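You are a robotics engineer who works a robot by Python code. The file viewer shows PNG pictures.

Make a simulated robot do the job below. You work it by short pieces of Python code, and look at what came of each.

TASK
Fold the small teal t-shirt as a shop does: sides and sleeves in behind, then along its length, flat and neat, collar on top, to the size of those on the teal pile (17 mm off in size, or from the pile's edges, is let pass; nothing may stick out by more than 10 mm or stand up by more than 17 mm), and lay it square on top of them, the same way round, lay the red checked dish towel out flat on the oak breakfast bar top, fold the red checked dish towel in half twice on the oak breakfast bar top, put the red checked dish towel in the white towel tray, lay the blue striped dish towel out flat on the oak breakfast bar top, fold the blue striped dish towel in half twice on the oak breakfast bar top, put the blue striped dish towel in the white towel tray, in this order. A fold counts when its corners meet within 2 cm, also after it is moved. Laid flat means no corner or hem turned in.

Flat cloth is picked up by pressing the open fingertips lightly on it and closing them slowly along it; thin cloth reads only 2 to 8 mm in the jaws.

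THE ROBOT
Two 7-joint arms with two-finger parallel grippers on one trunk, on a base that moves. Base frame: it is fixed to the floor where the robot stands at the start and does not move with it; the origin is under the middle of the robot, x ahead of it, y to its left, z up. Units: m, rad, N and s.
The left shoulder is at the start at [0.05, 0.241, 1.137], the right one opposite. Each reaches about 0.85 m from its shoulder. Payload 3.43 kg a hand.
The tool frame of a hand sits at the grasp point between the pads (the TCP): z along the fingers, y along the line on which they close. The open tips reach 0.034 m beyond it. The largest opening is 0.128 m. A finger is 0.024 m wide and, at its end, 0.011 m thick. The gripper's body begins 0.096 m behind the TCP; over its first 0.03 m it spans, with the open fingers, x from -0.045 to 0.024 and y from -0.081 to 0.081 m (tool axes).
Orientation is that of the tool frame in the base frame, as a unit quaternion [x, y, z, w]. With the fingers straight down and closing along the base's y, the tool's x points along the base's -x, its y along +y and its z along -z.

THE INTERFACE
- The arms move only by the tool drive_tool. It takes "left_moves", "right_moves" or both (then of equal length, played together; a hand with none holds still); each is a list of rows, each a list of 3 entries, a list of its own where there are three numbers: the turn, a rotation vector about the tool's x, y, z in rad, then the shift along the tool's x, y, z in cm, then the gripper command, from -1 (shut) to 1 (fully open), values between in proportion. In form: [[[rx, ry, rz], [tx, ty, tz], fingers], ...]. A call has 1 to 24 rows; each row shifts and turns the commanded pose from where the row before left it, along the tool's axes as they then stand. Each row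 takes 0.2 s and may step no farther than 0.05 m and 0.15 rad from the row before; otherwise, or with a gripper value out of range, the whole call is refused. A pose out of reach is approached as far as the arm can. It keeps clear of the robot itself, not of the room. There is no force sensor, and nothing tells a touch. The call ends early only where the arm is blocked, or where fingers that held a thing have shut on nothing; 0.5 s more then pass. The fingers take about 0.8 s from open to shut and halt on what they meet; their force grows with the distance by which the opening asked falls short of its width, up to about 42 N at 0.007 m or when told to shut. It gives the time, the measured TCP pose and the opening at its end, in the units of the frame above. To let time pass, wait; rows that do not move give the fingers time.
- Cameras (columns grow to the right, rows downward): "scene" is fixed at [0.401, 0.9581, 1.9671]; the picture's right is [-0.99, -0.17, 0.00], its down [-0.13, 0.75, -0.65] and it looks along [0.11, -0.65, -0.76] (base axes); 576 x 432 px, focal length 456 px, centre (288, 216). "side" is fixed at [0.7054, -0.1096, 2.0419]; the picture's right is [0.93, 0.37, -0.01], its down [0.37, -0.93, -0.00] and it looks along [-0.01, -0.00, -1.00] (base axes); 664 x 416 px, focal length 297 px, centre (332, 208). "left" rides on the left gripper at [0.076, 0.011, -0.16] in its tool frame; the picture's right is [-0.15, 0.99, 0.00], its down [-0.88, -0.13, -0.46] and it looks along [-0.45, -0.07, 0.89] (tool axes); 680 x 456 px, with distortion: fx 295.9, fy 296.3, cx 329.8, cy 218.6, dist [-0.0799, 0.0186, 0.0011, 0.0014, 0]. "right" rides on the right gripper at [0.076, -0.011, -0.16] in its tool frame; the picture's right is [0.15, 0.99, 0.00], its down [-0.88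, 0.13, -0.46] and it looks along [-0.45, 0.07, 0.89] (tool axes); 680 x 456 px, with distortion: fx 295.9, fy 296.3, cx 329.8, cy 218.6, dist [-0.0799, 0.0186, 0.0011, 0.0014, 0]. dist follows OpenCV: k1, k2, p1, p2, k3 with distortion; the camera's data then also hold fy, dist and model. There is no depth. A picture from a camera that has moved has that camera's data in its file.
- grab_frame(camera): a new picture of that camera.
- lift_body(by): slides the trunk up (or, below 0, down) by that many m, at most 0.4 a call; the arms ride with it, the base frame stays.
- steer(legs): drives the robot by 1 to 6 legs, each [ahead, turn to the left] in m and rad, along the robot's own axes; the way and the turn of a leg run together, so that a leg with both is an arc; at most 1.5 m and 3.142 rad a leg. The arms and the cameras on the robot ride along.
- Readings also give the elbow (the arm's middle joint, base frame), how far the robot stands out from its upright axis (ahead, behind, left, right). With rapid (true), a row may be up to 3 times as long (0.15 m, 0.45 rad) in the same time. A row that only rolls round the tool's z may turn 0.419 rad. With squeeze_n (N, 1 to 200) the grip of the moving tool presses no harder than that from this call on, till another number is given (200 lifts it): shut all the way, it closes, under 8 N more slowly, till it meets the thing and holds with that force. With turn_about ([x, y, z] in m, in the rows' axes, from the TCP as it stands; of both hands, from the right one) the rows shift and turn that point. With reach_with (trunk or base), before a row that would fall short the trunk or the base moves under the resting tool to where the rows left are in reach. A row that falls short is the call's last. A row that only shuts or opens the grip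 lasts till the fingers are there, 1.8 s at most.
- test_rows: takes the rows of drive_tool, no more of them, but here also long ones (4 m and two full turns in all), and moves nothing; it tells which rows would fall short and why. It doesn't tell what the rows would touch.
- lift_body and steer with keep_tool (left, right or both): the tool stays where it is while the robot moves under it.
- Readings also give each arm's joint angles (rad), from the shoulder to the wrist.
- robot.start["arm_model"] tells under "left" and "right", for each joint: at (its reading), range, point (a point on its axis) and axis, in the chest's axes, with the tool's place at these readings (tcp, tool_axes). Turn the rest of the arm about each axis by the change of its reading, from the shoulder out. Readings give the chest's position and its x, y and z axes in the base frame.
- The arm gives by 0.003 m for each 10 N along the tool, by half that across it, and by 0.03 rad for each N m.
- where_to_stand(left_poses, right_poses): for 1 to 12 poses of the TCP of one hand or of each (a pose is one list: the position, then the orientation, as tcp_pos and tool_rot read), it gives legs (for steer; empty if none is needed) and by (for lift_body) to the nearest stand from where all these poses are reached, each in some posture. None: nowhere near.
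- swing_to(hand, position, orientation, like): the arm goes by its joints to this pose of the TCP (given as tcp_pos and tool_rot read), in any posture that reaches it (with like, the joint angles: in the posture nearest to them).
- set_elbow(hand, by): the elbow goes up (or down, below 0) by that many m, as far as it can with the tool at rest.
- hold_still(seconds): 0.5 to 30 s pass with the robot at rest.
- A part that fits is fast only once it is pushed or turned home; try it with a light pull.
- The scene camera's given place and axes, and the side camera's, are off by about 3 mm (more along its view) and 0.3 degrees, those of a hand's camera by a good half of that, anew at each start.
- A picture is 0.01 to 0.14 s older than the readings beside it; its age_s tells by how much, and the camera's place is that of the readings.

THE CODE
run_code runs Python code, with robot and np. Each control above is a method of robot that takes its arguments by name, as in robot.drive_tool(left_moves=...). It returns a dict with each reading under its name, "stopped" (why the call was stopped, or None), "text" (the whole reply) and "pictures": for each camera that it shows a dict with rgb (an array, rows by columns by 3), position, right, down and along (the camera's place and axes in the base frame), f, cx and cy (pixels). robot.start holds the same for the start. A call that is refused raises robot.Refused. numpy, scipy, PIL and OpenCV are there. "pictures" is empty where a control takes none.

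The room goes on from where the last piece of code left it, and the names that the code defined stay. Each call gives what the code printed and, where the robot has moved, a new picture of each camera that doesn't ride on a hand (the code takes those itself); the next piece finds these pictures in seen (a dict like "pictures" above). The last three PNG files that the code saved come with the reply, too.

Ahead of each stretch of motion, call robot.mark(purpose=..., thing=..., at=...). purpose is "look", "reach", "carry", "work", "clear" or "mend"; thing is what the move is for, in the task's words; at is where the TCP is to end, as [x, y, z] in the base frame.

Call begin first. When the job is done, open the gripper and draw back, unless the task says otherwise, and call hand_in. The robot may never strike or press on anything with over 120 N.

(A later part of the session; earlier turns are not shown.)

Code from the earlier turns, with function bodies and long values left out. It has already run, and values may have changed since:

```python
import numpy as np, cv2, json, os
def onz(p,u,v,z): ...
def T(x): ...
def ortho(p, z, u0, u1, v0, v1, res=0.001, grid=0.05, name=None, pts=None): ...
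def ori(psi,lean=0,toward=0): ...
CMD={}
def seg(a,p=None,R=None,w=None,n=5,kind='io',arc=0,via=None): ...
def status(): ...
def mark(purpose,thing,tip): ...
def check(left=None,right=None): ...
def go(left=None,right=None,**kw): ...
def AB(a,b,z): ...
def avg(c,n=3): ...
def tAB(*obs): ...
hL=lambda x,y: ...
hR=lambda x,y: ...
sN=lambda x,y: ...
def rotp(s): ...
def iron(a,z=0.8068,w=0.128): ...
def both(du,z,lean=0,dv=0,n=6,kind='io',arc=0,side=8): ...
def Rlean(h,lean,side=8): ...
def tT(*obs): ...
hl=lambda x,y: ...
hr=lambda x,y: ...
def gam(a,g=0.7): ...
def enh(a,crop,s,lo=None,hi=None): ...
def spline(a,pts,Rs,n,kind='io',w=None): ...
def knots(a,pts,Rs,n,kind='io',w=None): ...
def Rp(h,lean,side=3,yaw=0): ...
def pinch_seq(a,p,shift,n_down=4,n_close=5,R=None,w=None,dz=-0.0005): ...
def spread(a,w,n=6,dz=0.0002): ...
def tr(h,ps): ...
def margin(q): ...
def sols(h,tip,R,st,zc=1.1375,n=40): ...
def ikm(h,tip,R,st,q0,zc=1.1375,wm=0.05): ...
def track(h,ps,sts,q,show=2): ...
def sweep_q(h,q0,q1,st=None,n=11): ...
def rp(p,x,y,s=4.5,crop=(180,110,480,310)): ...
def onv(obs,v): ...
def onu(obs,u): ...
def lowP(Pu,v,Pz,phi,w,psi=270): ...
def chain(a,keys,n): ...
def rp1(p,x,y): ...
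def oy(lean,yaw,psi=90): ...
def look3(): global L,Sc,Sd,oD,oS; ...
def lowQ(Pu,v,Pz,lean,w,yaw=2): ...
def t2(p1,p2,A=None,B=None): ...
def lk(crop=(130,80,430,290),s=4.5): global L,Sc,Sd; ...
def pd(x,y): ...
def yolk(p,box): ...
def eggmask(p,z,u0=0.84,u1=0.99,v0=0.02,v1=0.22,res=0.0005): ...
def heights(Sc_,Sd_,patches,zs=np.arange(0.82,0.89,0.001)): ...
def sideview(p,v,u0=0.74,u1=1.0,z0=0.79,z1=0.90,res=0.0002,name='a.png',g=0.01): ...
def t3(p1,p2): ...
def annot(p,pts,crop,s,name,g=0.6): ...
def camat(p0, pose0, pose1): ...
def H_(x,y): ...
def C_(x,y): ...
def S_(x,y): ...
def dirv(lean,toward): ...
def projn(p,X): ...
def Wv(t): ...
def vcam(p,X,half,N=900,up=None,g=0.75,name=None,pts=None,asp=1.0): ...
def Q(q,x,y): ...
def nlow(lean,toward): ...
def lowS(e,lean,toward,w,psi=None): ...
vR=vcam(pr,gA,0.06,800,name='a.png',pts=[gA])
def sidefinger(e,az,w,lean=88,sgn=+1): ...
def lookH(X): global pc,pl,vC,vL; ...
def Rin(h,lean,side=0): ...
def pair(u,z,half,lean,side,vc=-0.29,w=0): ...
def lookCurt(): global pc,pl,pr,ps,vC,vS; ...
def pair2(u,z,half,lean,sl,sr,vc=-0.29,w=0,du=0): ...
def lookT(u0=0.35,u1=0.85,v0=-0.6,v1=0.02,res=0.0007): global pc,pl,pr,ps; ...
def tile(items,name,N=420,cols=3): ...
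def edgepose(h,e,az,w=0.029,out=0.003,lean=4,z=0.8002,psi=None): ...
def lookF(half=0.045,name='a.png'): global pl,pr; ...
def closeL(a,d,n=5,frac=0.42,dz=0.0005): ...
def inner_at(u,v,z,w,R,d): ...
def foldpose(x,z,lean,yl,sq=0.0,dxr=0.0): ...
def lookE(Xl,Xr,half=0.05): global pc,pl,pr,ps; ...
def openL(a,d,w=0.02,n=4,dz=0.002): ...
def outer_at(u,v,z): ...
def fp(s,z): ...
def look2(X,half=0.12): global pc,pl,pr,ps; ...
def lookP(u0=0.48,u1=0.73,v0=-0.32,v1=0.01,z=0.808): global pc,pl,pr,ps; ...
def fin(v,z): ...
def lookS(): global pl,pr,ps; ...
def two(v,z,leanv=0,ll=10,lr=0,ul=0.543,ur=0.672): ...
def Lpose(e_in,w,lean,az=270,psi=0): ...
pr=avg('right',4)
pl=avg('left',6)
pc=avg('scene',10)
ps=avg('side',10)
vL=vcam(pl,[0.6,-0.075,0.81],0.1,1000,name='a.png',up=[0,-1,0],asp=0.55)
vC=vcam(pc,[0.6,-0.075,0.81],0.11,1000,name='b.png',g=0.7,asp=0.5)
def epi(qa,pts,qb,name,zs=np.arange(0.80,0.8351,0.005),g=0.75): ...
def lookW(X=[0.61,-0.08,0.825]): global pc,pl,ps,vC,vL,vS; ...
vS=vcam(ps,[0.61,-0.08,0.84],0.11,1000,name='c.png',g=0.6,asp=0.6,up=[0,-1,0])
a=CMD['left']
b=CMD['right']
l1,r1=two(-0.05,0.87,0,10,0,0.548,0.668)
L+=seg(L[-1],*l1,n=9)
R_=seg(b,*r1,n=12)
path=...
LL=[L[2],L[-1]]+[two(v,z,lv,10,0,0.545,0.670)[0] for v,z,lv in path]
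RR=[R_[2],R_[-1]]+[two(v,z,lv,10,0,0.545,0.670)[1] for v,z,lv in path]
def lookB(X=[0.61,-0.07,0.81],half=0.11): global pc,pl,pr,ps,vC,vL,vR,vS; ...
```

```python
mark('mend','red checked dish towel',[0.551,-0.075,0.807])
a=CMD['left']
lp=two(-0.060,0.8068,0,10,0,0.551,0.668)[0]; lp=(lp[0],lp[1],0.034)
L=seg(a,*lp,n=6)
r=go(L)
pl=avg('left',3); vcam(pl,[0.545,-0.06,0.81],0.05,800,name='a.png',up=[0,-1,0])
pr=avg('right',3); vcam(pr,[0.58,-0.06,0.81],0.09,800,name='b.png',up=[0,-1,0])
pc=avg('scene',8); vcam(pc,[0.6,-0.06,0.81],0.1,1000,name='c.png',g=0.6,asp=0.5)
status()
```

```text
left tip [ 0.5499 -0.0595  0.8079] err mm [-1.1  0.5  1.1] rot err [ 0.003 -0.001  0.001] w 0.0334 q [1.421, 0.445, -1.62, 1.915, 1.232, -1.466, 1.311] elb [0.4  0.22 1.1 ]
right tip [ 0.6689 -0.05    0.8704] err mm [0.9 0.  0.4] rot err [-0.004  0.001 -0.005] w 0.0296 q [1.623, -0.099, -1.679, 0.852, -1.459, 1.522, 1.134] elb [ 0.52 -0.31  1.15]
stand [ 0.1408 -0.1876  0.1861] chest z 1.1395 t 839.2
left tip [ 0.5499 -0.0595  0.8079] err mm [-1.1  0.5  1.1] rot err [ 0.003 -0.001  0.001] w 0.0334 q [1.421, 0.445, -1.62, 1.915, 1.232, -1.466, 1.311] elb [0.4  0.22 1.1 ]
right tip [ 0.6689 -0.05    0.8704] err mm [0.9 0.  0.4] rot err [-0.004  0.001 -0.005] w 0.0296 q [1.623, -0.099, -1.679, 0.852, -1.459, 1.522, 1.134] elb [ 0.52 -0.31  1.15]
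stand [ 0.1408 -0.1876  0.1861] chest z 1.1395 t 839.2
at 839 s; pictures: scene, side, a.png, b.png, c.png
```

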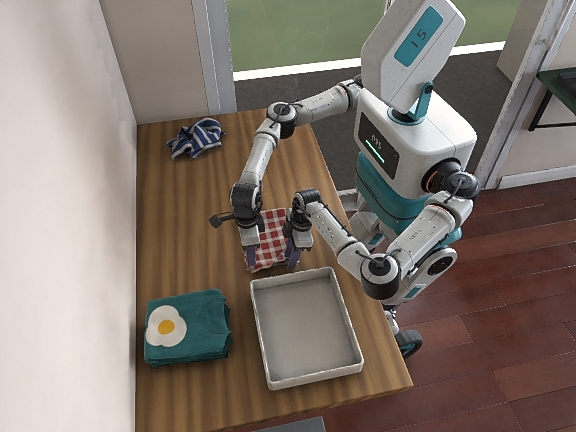

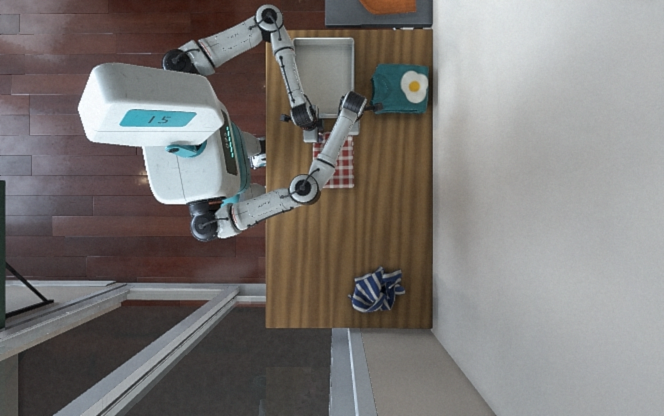

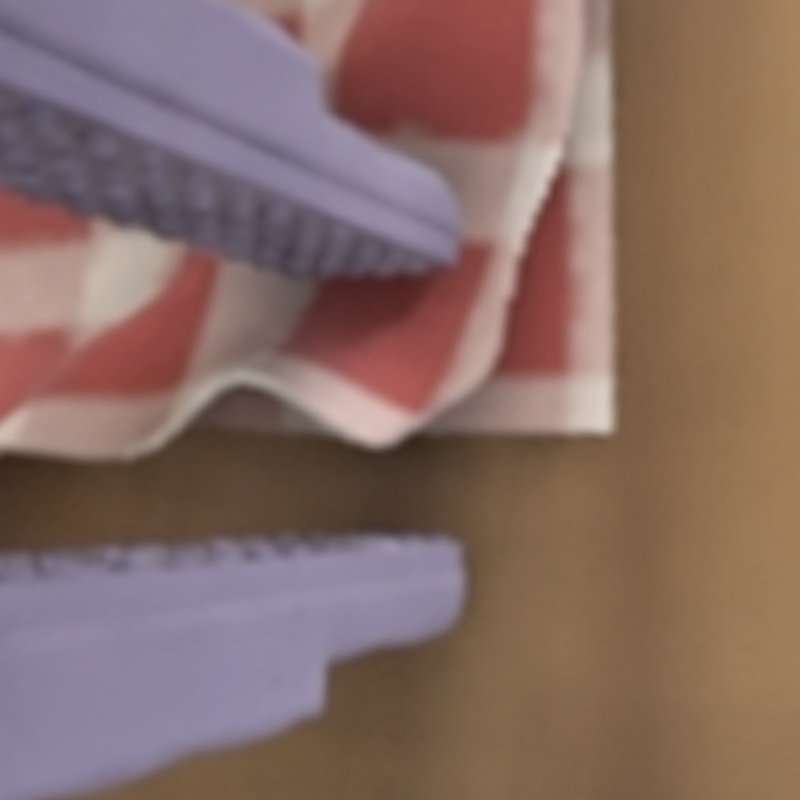

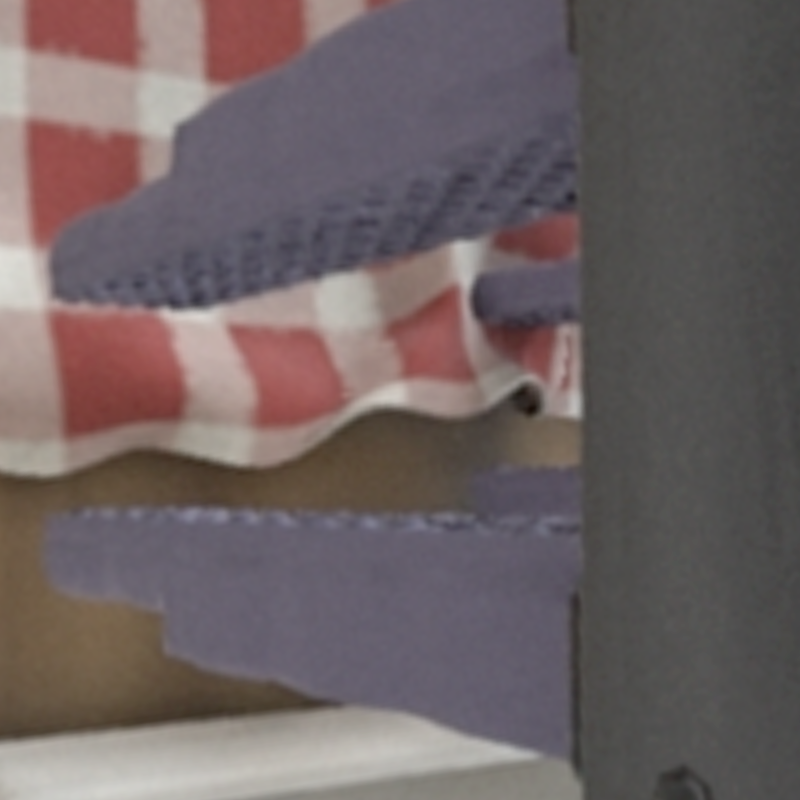

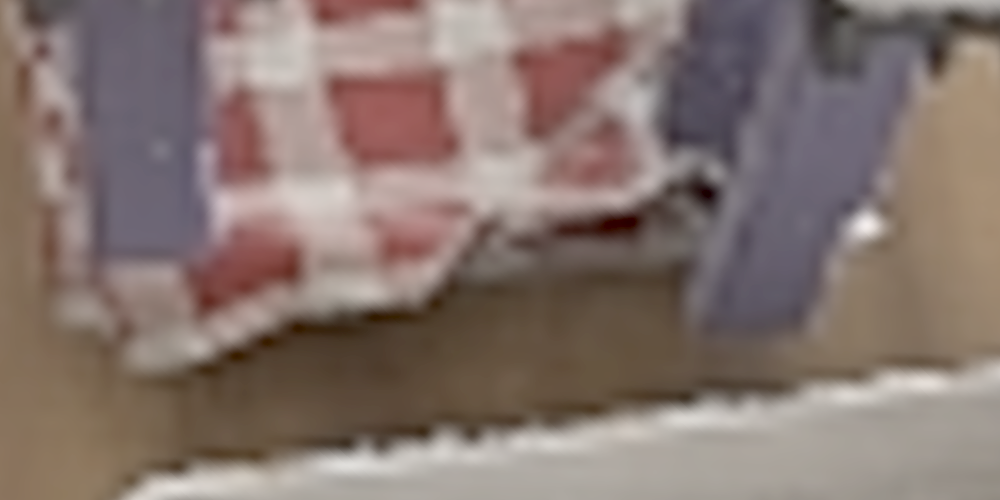

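```python
a=CMD['left']
L=closeL(a,np.array([0,-1.,0]),n=5,frac=0.42,dz=0.0)
r=go(L); status()
w=r['left']['opening'] if 'left' in r and isinstance(r['left'],dict) and 'opening' in r['left'] else None
print([k for k in r.keys()])
```

```text
left tip [ 0.5508 -0.0734  0.8106] err mm [-0.2  0.9  3.8] rot err [ 0.004 -0.004  0.003] w 0.0063 q [1.421, 0.4, -1.613, 1.895, 1.232, -1.48, 1.333] elb [0.41 0.21 1.1 ]
right tip [ 0.6685 -0.0499  0.8704] err mm [0.5 0.1 0.4] rot err [-0.004  0.001 -0.005] w 0.0296 q [1.623, -0.099, -1.679, 0.852, -1.459, 1.522, 1.134] elb [ 0.52 -0.31  1.15]
stand [ 0.1408 -0.1876  0.1861] chest z 1.1395 t 840.8
left tip [ 0.5508 -0.0734  0.8106] err mm [-0.2  0.9  3.8] rot err [ 0.004 -0.004  0.003] w 0.0063 q [1.421, 0.4, -1.613, 1.895, 1.232, -1.48, 1.333] elb [0.41 0.21 1.1 ]
right tip [ 0.6685 -0.0499  0.8704] err mm [0.5 0.1 0.4] rot err [-0.004  0.001 -0.005] w 0.0296 q [1.623, -0.099, -1.679, 0.852, -1.459, 1.522, 1.134] elb [ 0.52 -0.31  1.15]
stand [ 0.1408 -0.1876  0.1861] chest z 1.1395 t 840.8
['stopped', 'text', 't', 'left_tcp_pos', 'left_tool_rot', 'left_gripper_width', 'left_joint angles', 'left_elbow', 'right_tcp_pos', 'right_tool_rot', 'right_gripper_width', 'right_joint angles', 'right_elbow', "left joints allow a turn about the tool's z of", 'trunk travel left (down, up)', 'robot x, y, heading', 'stands out', 'chest position', 'chest axes', 'pictures']
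at 841 s; pictures: scene, side
```

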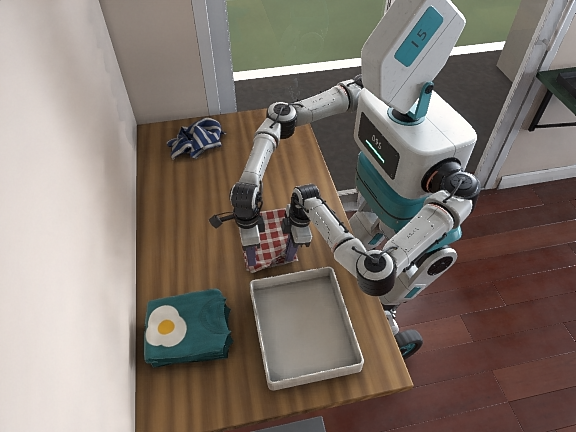

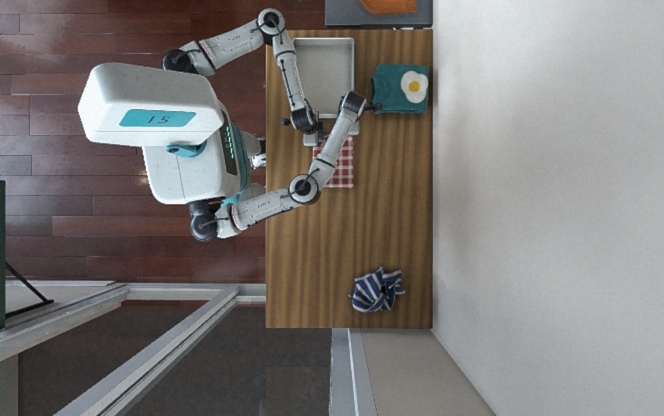

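```python
pl=avg('left',3); vcam(pl,[0.545,-0.07,0.81],0.05,800,name='a.png',up=[0,-1,0])
pr=avg('right',3); vcam(pr,[0.58,-0.06,0.81],0.09,800,name='b.png',up=[0,-1,0])
pc=avg('scene',8); vcam(pc,[0.6,-0.06,0.81],0.1,1000,name='c.png',g=0.6,asp=0.5)
```

```text
at 841 s; pictures: a.png, b.png, c.png
```

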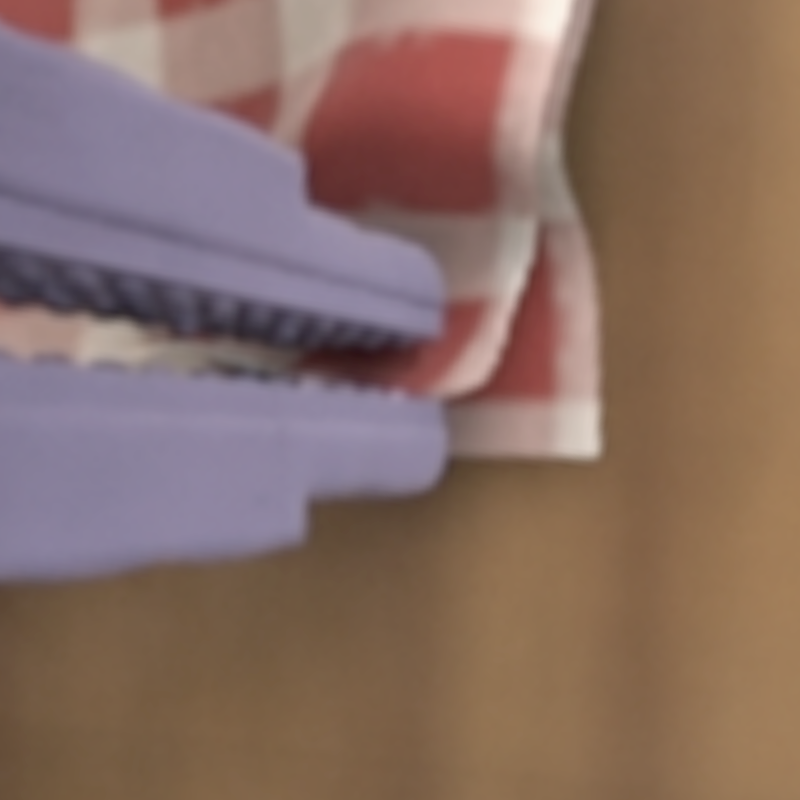

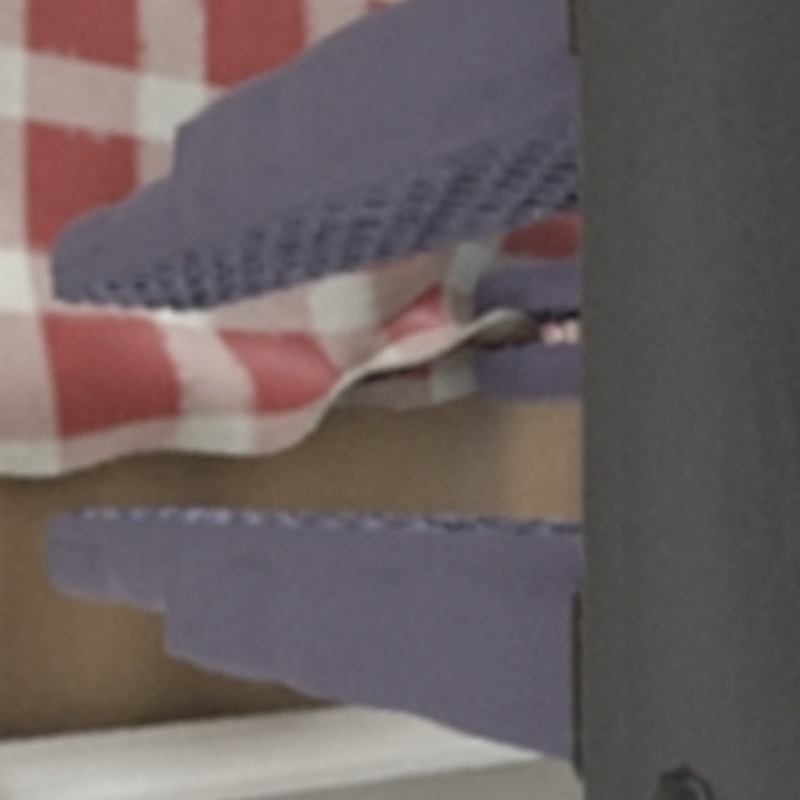

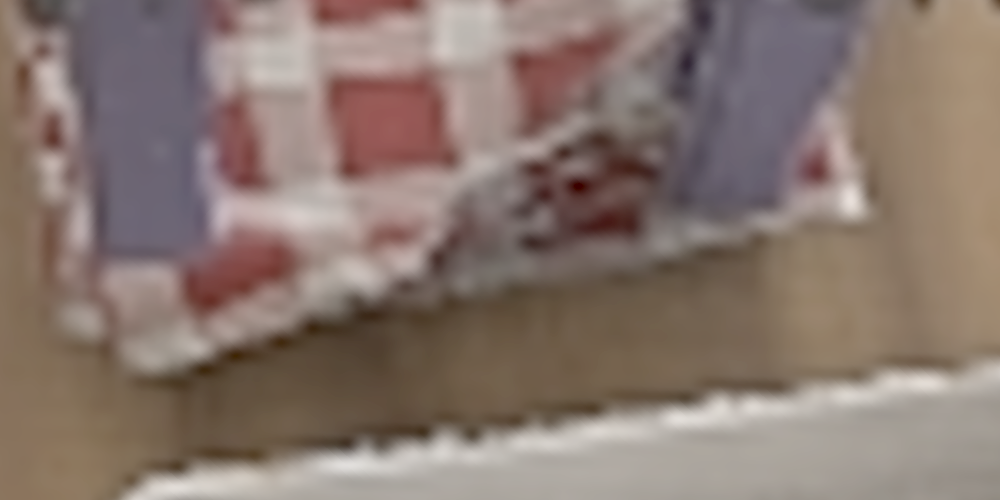

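```python
a=CMD['left']
L=seg(a,[0.540,-0.078,0.848],n=6)
r=go(L); status()
lookB([0.6,-0.07,0.825])
```

```text
left tip [ 0.5391 -0.0775  0.8485] err mm [-0.9  0.5  0.5] rot err [ 0.004 -0.004  0.003] w 0.0023 q [1.475, 0.401, -1.553, 1.953, 1.307, -1.553, 1.368] elb [0.41 0.21 1.11]
right tip [ 0.669  -0.05    0.8703] err mm [ 1.  -0.   0.3] rot err [-0.004  0.001 -0.005] w 0.0296 q [1.623, -0.099, -1.679, 0.852, -1.459, 1.524, 1.134] elb [ 0.52 -0.31  1.15]
stand [ 0.1408 -0.1876  0.1861] chest z 1.1395 t 842.4
left tip [ 0.5391 -0.0775  0.8485] err mm [-0.9  0.5  0.5] rot err [ 0.004 -0.004  0.003] w 0.0023 q [1.475, 0.401, -1.553, 1.953, 1.307, -1.553, 1.368] elb [0.41 0.21 1.11]
right tip [ 0.669  -0.05    0.8703] err mm [ 1.  -0.   0.3] rot err [-0.004  0.001 -0.005] w 0.0296 q [1.623, -0.099, -1.679, 0.852, -1.459, 1.524, 1.134] elb [ 0.52 -0.31  1.15]
stand [ 0.1408 -0.1876  0.1861] chest z 1.1395 t 842.4
at 842 s; pictures: scene, side, a.png, b.png, c.png
```

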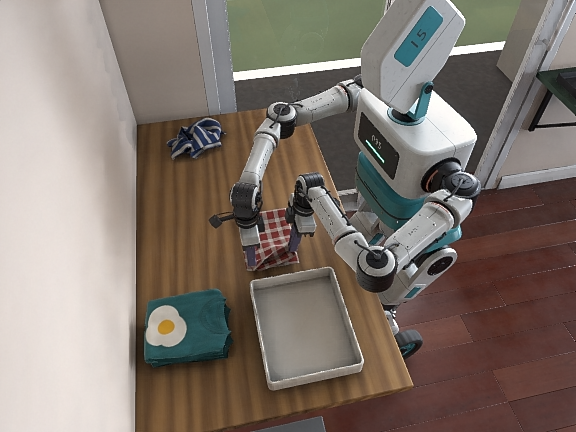

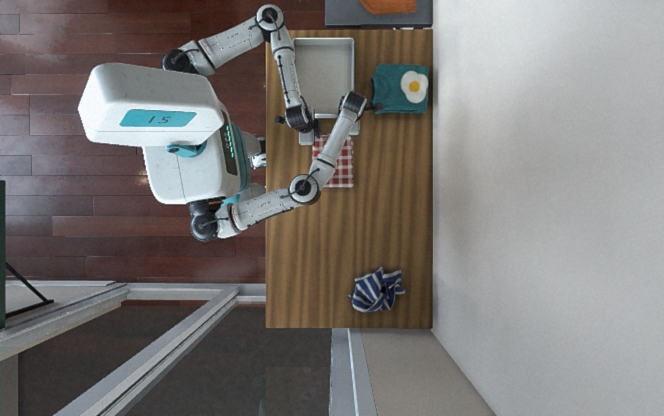

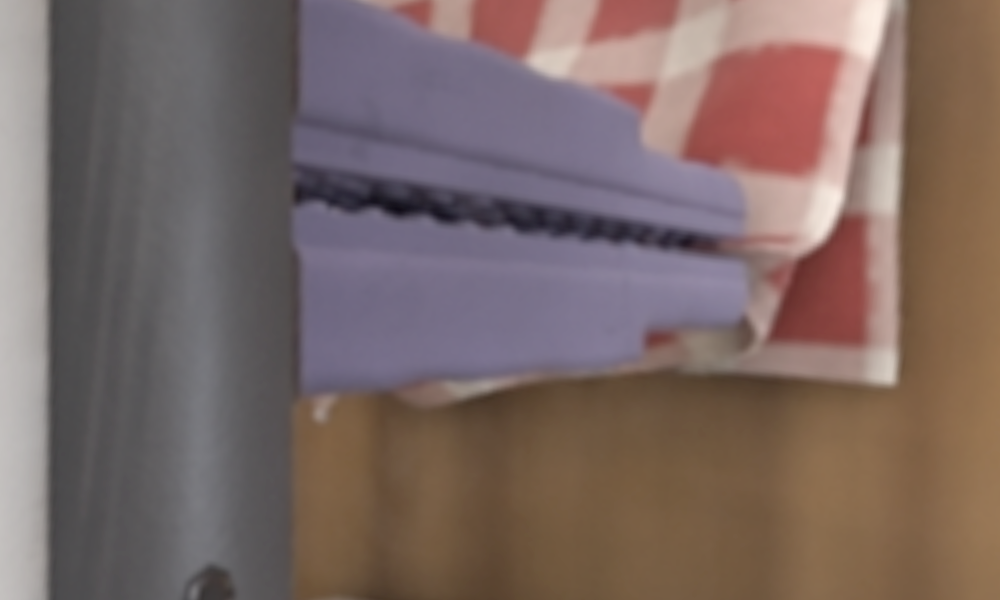

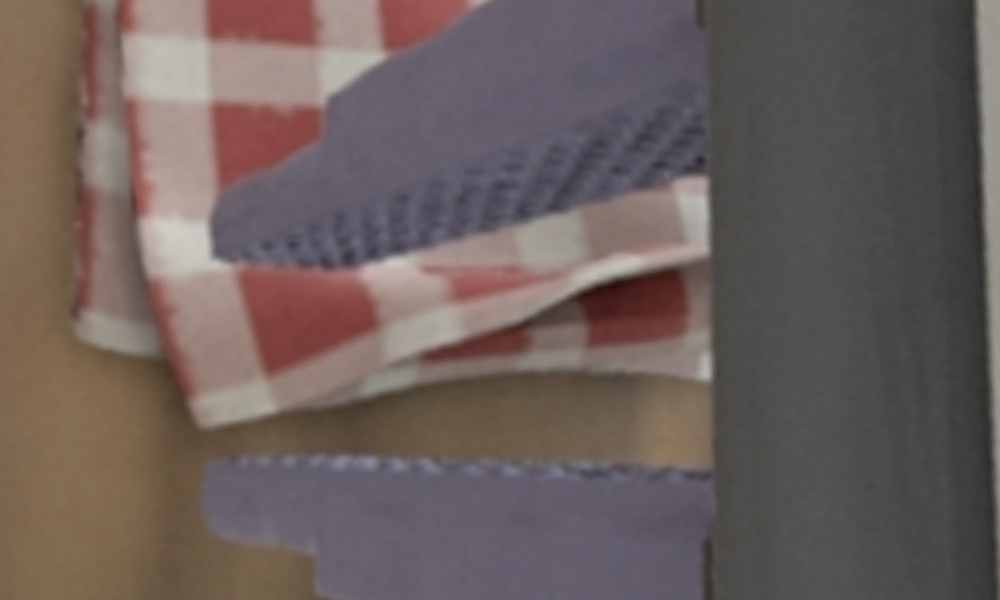

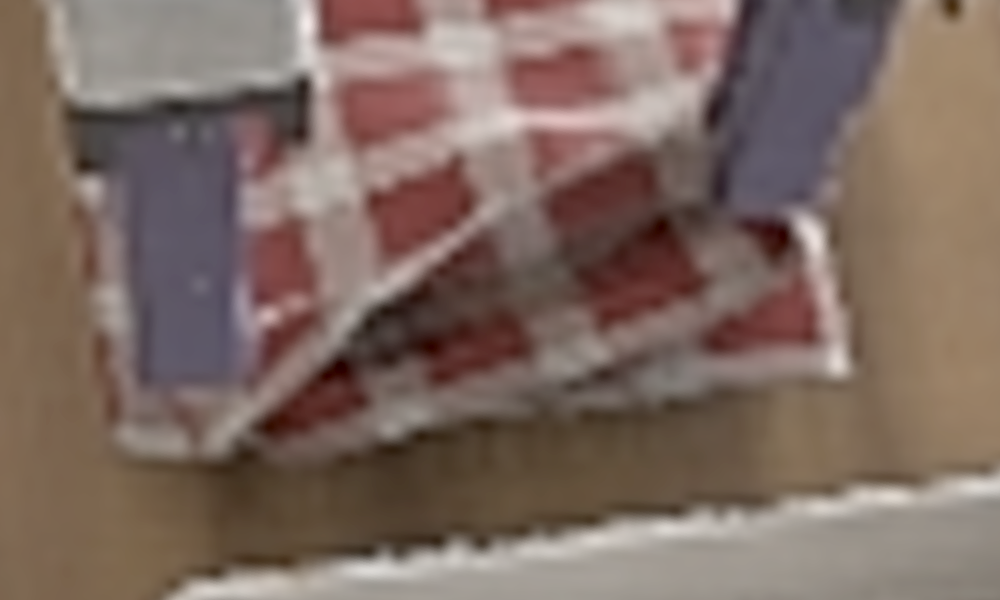

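```python
print('p3 hem .637',tT(Q(vR,390,392),Q(vC,400,436)))
print('p3 hem .597',tT(Q(vR,555,368),Q(vC,572,385)))
print('p4 hem .637',tT(Q(vR,425,345),Q(vC,350,330)))
print('p4 hem .597',tT(Q(vR,610,277),Q(vC,500,215)))
print('p4 corner',tT(Q(vR,200,428),Q(vC,205,452),Q(vL,322,420)))
print('p3 end',tT(Q(vR,315,407),Q(vC,270,460)))
print('low far',T(onz(vR,75,338,0.803)),'low near',T(onz(vL,897,384,0.803)))
vcam(pr,[0.63,-0.06,0.81],0.06,1000,name='a.png',g=0.55,up=[0,-1,0],asp=0.6)
vcam(pc,[0.62,-0.06,0.81],0.07,1000,name='b.png',g=0.5,asp=0.6)
ortho(ps,0.804,0.45,0.78,-0.34,0.02,res=0.0006,name='c.png');
```

```text
p3 hem .637 (array([ 0.6236, -0.0482,  0.8128]), [0.003, 0.003])
p3 hem .597 (array([ 0.5844, -0.0536,  0.8176]), [0.0039, 0.0039])
p4 hem .637 (array([ 0.6328, -0.0556,  0.8456]), [0.0035, 0.0035])
p4 hem .597 (array([ 0.5988, -0.0695,  0.8608]), [0.0026, 0.0026])
p4 corner (array([ 0.6667, -0.0413,  0.8203]), [0.0013, 0.0031, 0.0026])
p3 end (array([ 0.6495, -0.0425,  0.8227]), [0.0074, 0.0074])
low far [ 0.6856 -0.0595  0.803 ] low near [ 0.5196 -0.0536  0.803 ]
at 842 s; pictures: a.png, b.png, c.png
```

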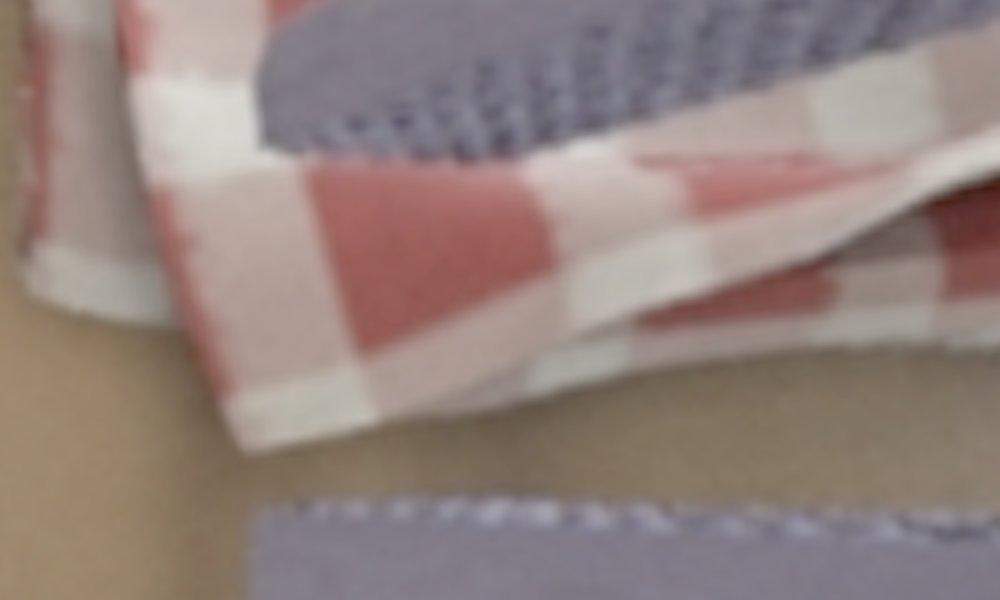

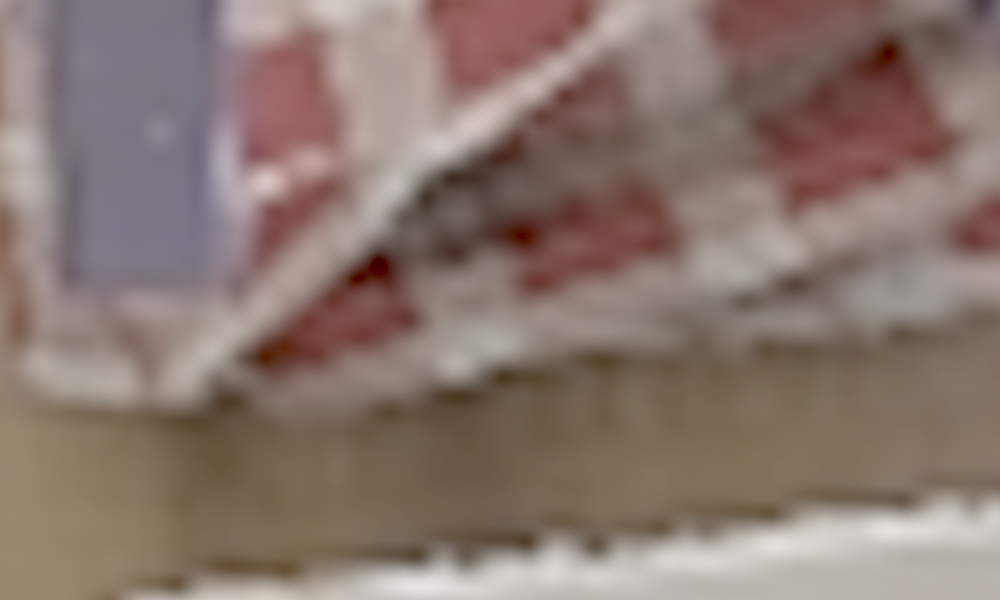

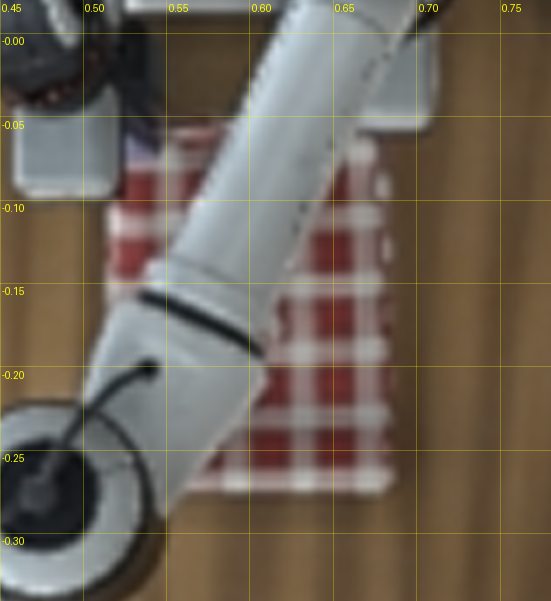

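```python
mark('mend','red checked dish towel',[0.627,-0.07,0.805])
a=CMD['left']; b=CMD['right']
lp=two(-0.075,0.828,0,15,0,0.540,0.668)[0]
L=seg(a,lp[0],lp[1],0.0,n=9)
R_=spline(b,[[0.635,-0.054,0.85],[0.627,-0.055,0.8048]],[ori(180,3,270)]*2,9,w=[0.04,0.04])
t=check(L,R_);print(t)
if 'every row' in t:
    r=go(L,R_); status()
    lookB([0.61,-0.06,0.815],0.1)
```

```text
every row is in reach
left tip [ 0.5387 -0.0747  0.829 ] err mm [-1.3  0.3  1. ] rot err [0.002 0.002 0.003] w 0.0023 q [1.436, 0.429, -1.602, 2.032, 1.166, -1.511, 1.435] elb [0.4  0.22 1.1 ]
right tip [ 0.6282 -0.0549  0.805 ] err mm [1.2 0.1 0.2] rot err [ 0.001 -0.002 -0.003] w 0.0391 q [1.536, -0.073, -1.756, 1.033, -1.522, 1.445, 1.292] elb [ 0.53 -0.32  1.12]
stand [ 0.1408 -0.1876  0.1861] chest z 1.1395 t 844.7
left tip [ 0.5387 -0.0747  0.829 ] err mm [-1.3  0.3  1. ] rot err [0.002 0.002 0.003] w 0.0023 q [1.436, 0.429, -1.602, 2.032, 1.166, -1.511, 1.435] elb [0.4  0.22 1.1 ]
right tip [ 0.6282 -0.0549  0.805 ] err mm [1.2 0.1 0.2] rot err [ 0.001 -0.002 -0.003] w 0.0391 q [1.536, -0.073, -1.756, 1.033, -1.522, 1.445, 1.292] elb [ 0.53 -0.32  1.12]
stand [ 0.1408 -0.1876  0.1861] chest z 1.1395 t 844.7
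at 845 s; pictures: scene, side, a.png, b.png, c.png
```

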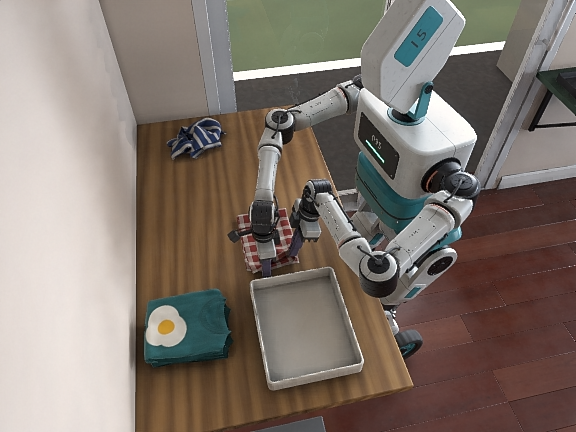

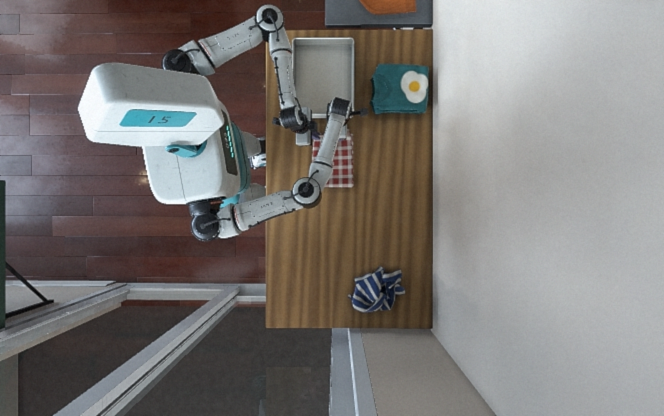

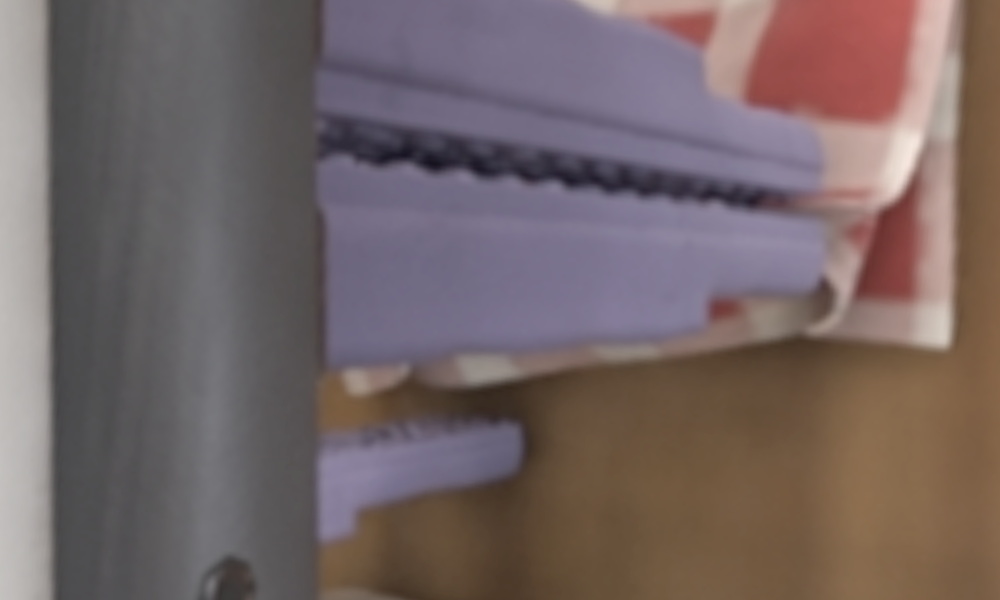

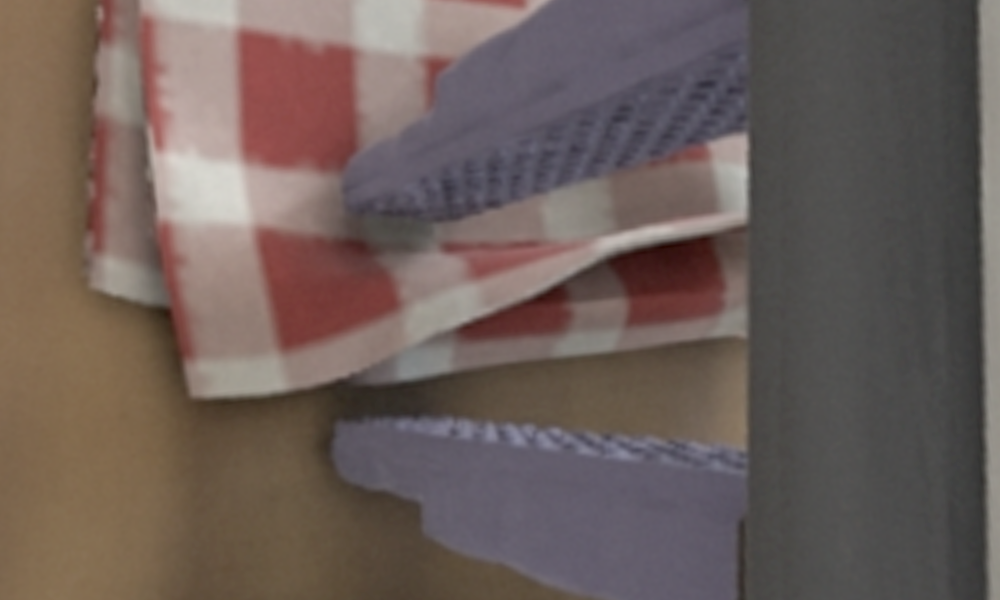

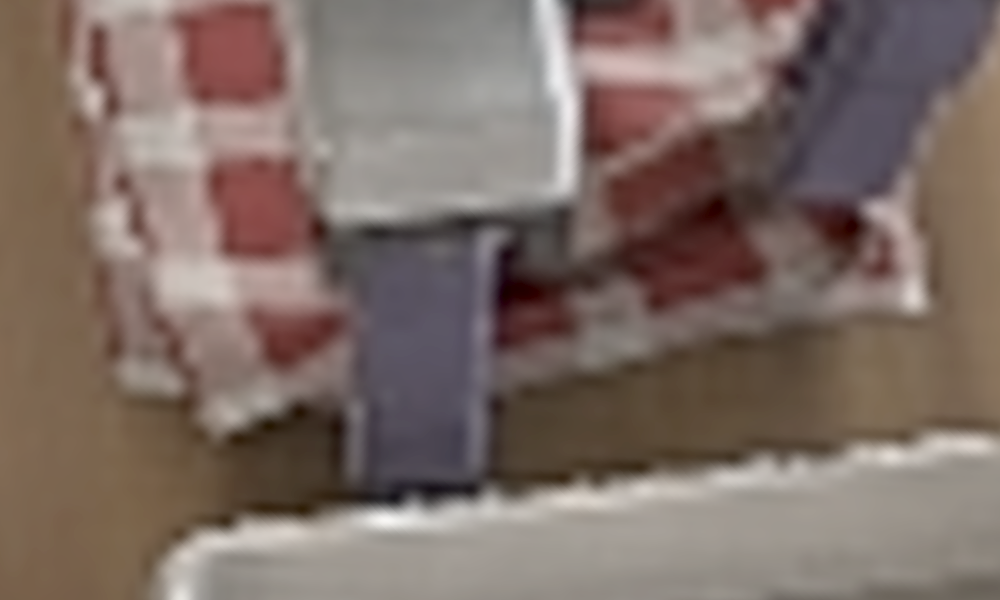

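```python
b=CMD['right']
R_=closeL(b,np.array([0,-1.,0]),n=6,frac=0.42,dz=0.0003)
r=go(None,R_); print(r['right_gripper_width'])
if r['right_gripper_width']>0.0026:
    a=CMD['left']; b=CMD['right']
    L=seg(a,[0.540,-0.088,0.866],n=6)
    R_=seg(b,[0.629,-0.084,0.858],n=6)
    r=go(L,R_)
status()
lookB([0.61,-0.07,0.84],0.1)
```

```text
left tip [ 0.5388 -0.0746  0.8291] err mm [-1.2  0.4  1.1] rot err [0.002 0.002 0.003] w 0.0023 q [1.436, 0.429, -1.602, 2.032, 1.166, -1.511, 1.435] elb [0.4  0.22 1.1 ]
right tip [ 0.6282 -0.0715  0.8057] err mm [1.2 0.3 0.6] rot err [ 0.003 -0.003 -0.003] w 0.0029 q [1.545, -0.01, -1.758, 1.117, -1.527, 1.438, 1.312] elb [ 0.53 -0.34  1.13]
stand [ 0.1408 -0.1876  0.1861] chest z 1.1395 t 846.5
0.0029
left tip [ 0.5394 -0.0876  0.8671] err mm [-0.6  0.4  1.1] rot err [0.002 0.002 0.005] w 0.0023 q [1.508, 0.386, -1.548, 2.023, 1.26, -1.566, 1.452] elb [0.41 0.21 1.12]
right tip [ 0.63   -0.0836  0.8585] err mm [1.  0.4 0.5] rot err [ 0.003 -0.003 -0.003] w 0.0029 q [1.634, 0.044, -1.707, 1.185, -1.478, 1.517, 1.319] elb [ 0.54 -0.35  1.16]
stand [ 0.1408 -0.1876  0.1861] chest z 1.1397 t 848.2
left tip [ 0.5394 -0.0876  0.8671] err mm [-0.6  0.4  1.1] rot err [0.002 0.002 0.005] w 0.0023 q [1.508, 0.386, -1.548, 2.023, 1.26, -1.566, 1.452] elb [0.41 0.21 1.12]
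right tip [ 0.63   -0.0836  0.8585] err mm [1.  0.4 0.5] rot err [ 0.003 -0.003 -0.003] w 0.0029 q [1.634, 0.044, -1.707, 1.185, -1.478, 1.517, 1.319] elb [ 0.54 -0.35  1.16]
stand [ 0.1408 -0.1876  0.1861] chest z 1.1397 t 848.2
at 848 s; pictures: scene, side, a.png, b.png, c.png
```

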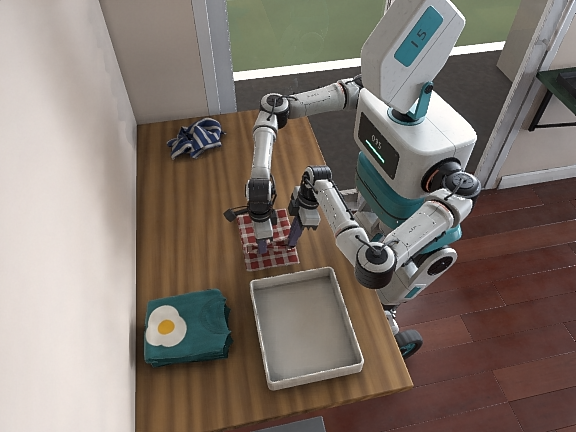

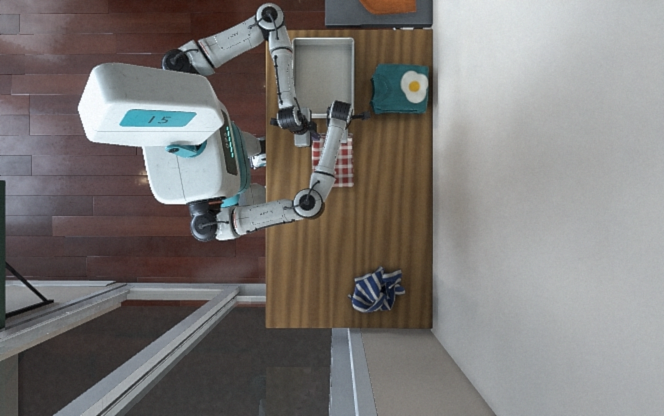

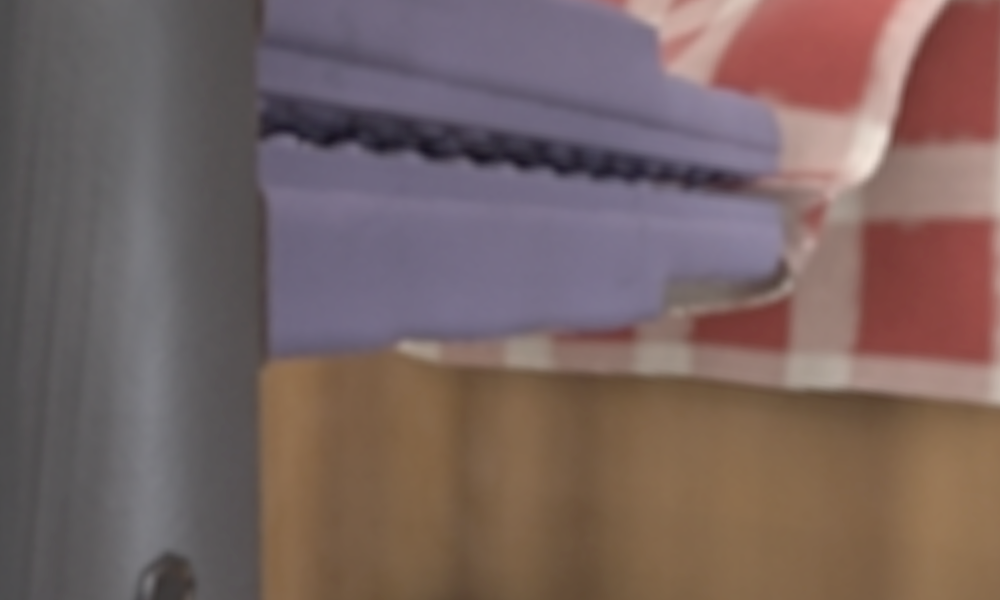

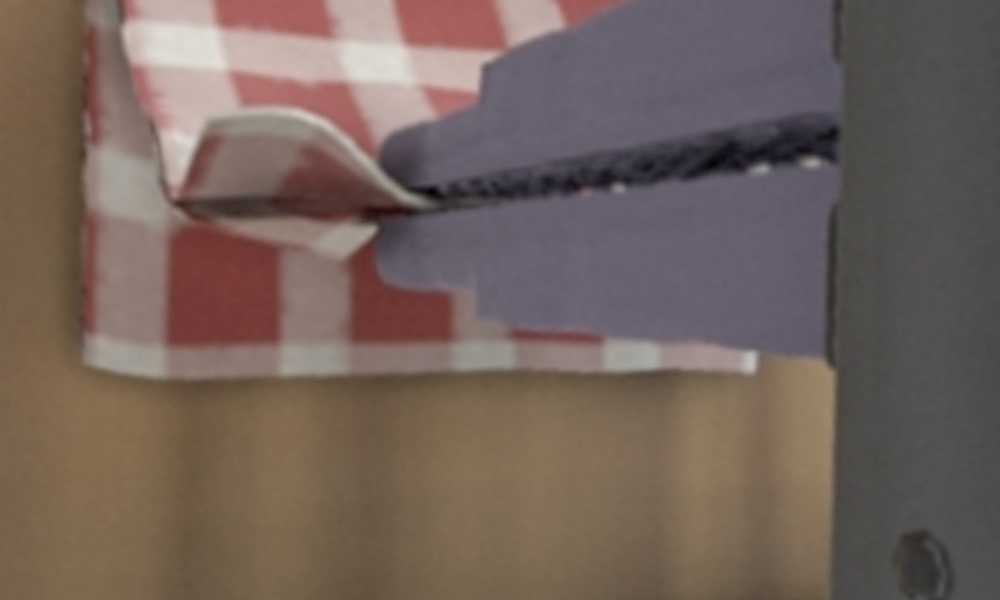

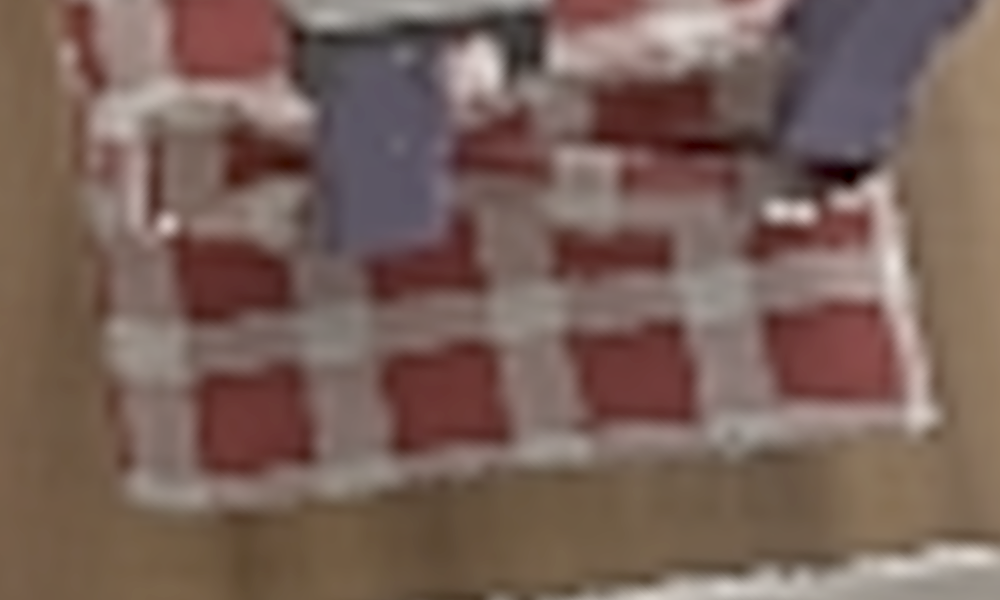

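```python
def two2(v,z,lvl,lvr,ul=0.540,ur=0.632,ll=15):
    l=two(v,z+0.004,lvl,ll,0,ul,ur)[0]; r_=two(v+0.002,z,lvr,ll,0,ul,ur)[1]
    return l,r_
path=[(-0.155,0.955,12,-5),(-0.25,1.006,24,-12),(-0.315,1.003,30,-16),(-0.35,0.975,32,-18),(-0.325,0.935,30,-15),(-0.235,0.90,22,-10),(-0.165,0.872,14,-6),(-0.12,0.848,8,-4)]
PP=[two2(*p) for p in path]
L=knots(CMD['left'],[p[0][0] for p in PP],[p[0][1] for p in PP],24)
R_=knots(CMD['right'],[p[1][0] for p in PP],[p[1][1] for p in PP],24)
t=check(L,R_);print(t)
```

```text
every row is in reach
at 848 s; pictures: scene, side
```

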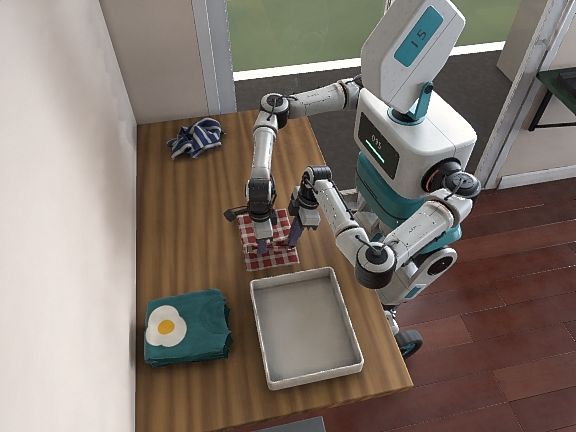

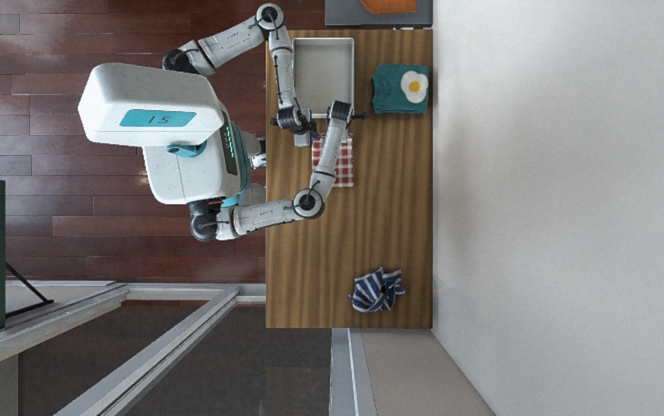

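```python
path=[(-0.155,0.955,12,-4),(-0.25,1.006,24,-8),(-0.315,1.003,30,-10),(-0.35,0.975,32,-12),(-0.325,0.935,30,-10),(-0.235,0.90,22,-8),(-0.165,0.872,14,-6),(-0.12,0.848,8,-4)]
PP=[two2(*p,ul=0.543,ur=0.628) for p in path]
L=knots(CMD['left'],[p[0][0] for p in PP],[p[0][1] for p in PP],24)
R_=knots(CMD['right'],[p[1][0] for p in PP],[p[1][1] for p in PP],24)
t=check(L,R_);print(t)
if 'every row' in t:
    mark('work','red checked dish towel',L[-1][0])
    r=go(L,R_); status()
    lookB([0.61,-0.10,0.83],0.11)
    ortho(ps,0.804,0.45,0.78,-0.34,0.02,res=0.0006,name='a.png')
```

```text
every row is in reach
left tip [ 0.542  -0.1194  0.8525] err mm [-1.   0.6  0.5] rot err [0.    0.    0.002] w 0.0023 q [1.452, 0.4, -1.56, 2.012, 1.218, -1.415, 1.447] elb [0.41 0.21 1.11]
right tip [ 0.629  -0.1168  0.8485] err mm [1.  1.2 0.5] rot err [ 0.003 -0.004 -0.   ] w 0.0029 q [1.581, 0.269, -1.669, 1.431, -1.534, 1.407, 1.344] elb [ 0.54 -0.42  1.14]
stand [ 0.1408 -0.1876  0.1861] chest z 1.1436 t 853.4
left tip [ 0.542  -0.1194  0.8525] err mm [-1.   0.6  0.5] rot err [0.    0.    0.002] w 0.0023 q [1.452, 0.4, -1.56, 2.012, 1.218, -1.415, 1.447] elb [0.41 0.21 1.11]
right tip [ 0.629  -0.1168  0.8485] err mm [1.  1.2 0.5] rot err [ 0.003 -0.004 -0.   ] w 0.0029 q [1.581, 0.269, -1.669, 1.431, -1.534, 1.407, 1.344] elb [ 0.54 -0.42  1.14]
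stand [ 0.1408 -0.1876  0.1861] chest z 1.1436 t 853.4
at 853 s; pictures: scene, side, b.png, c.png, a.png
```

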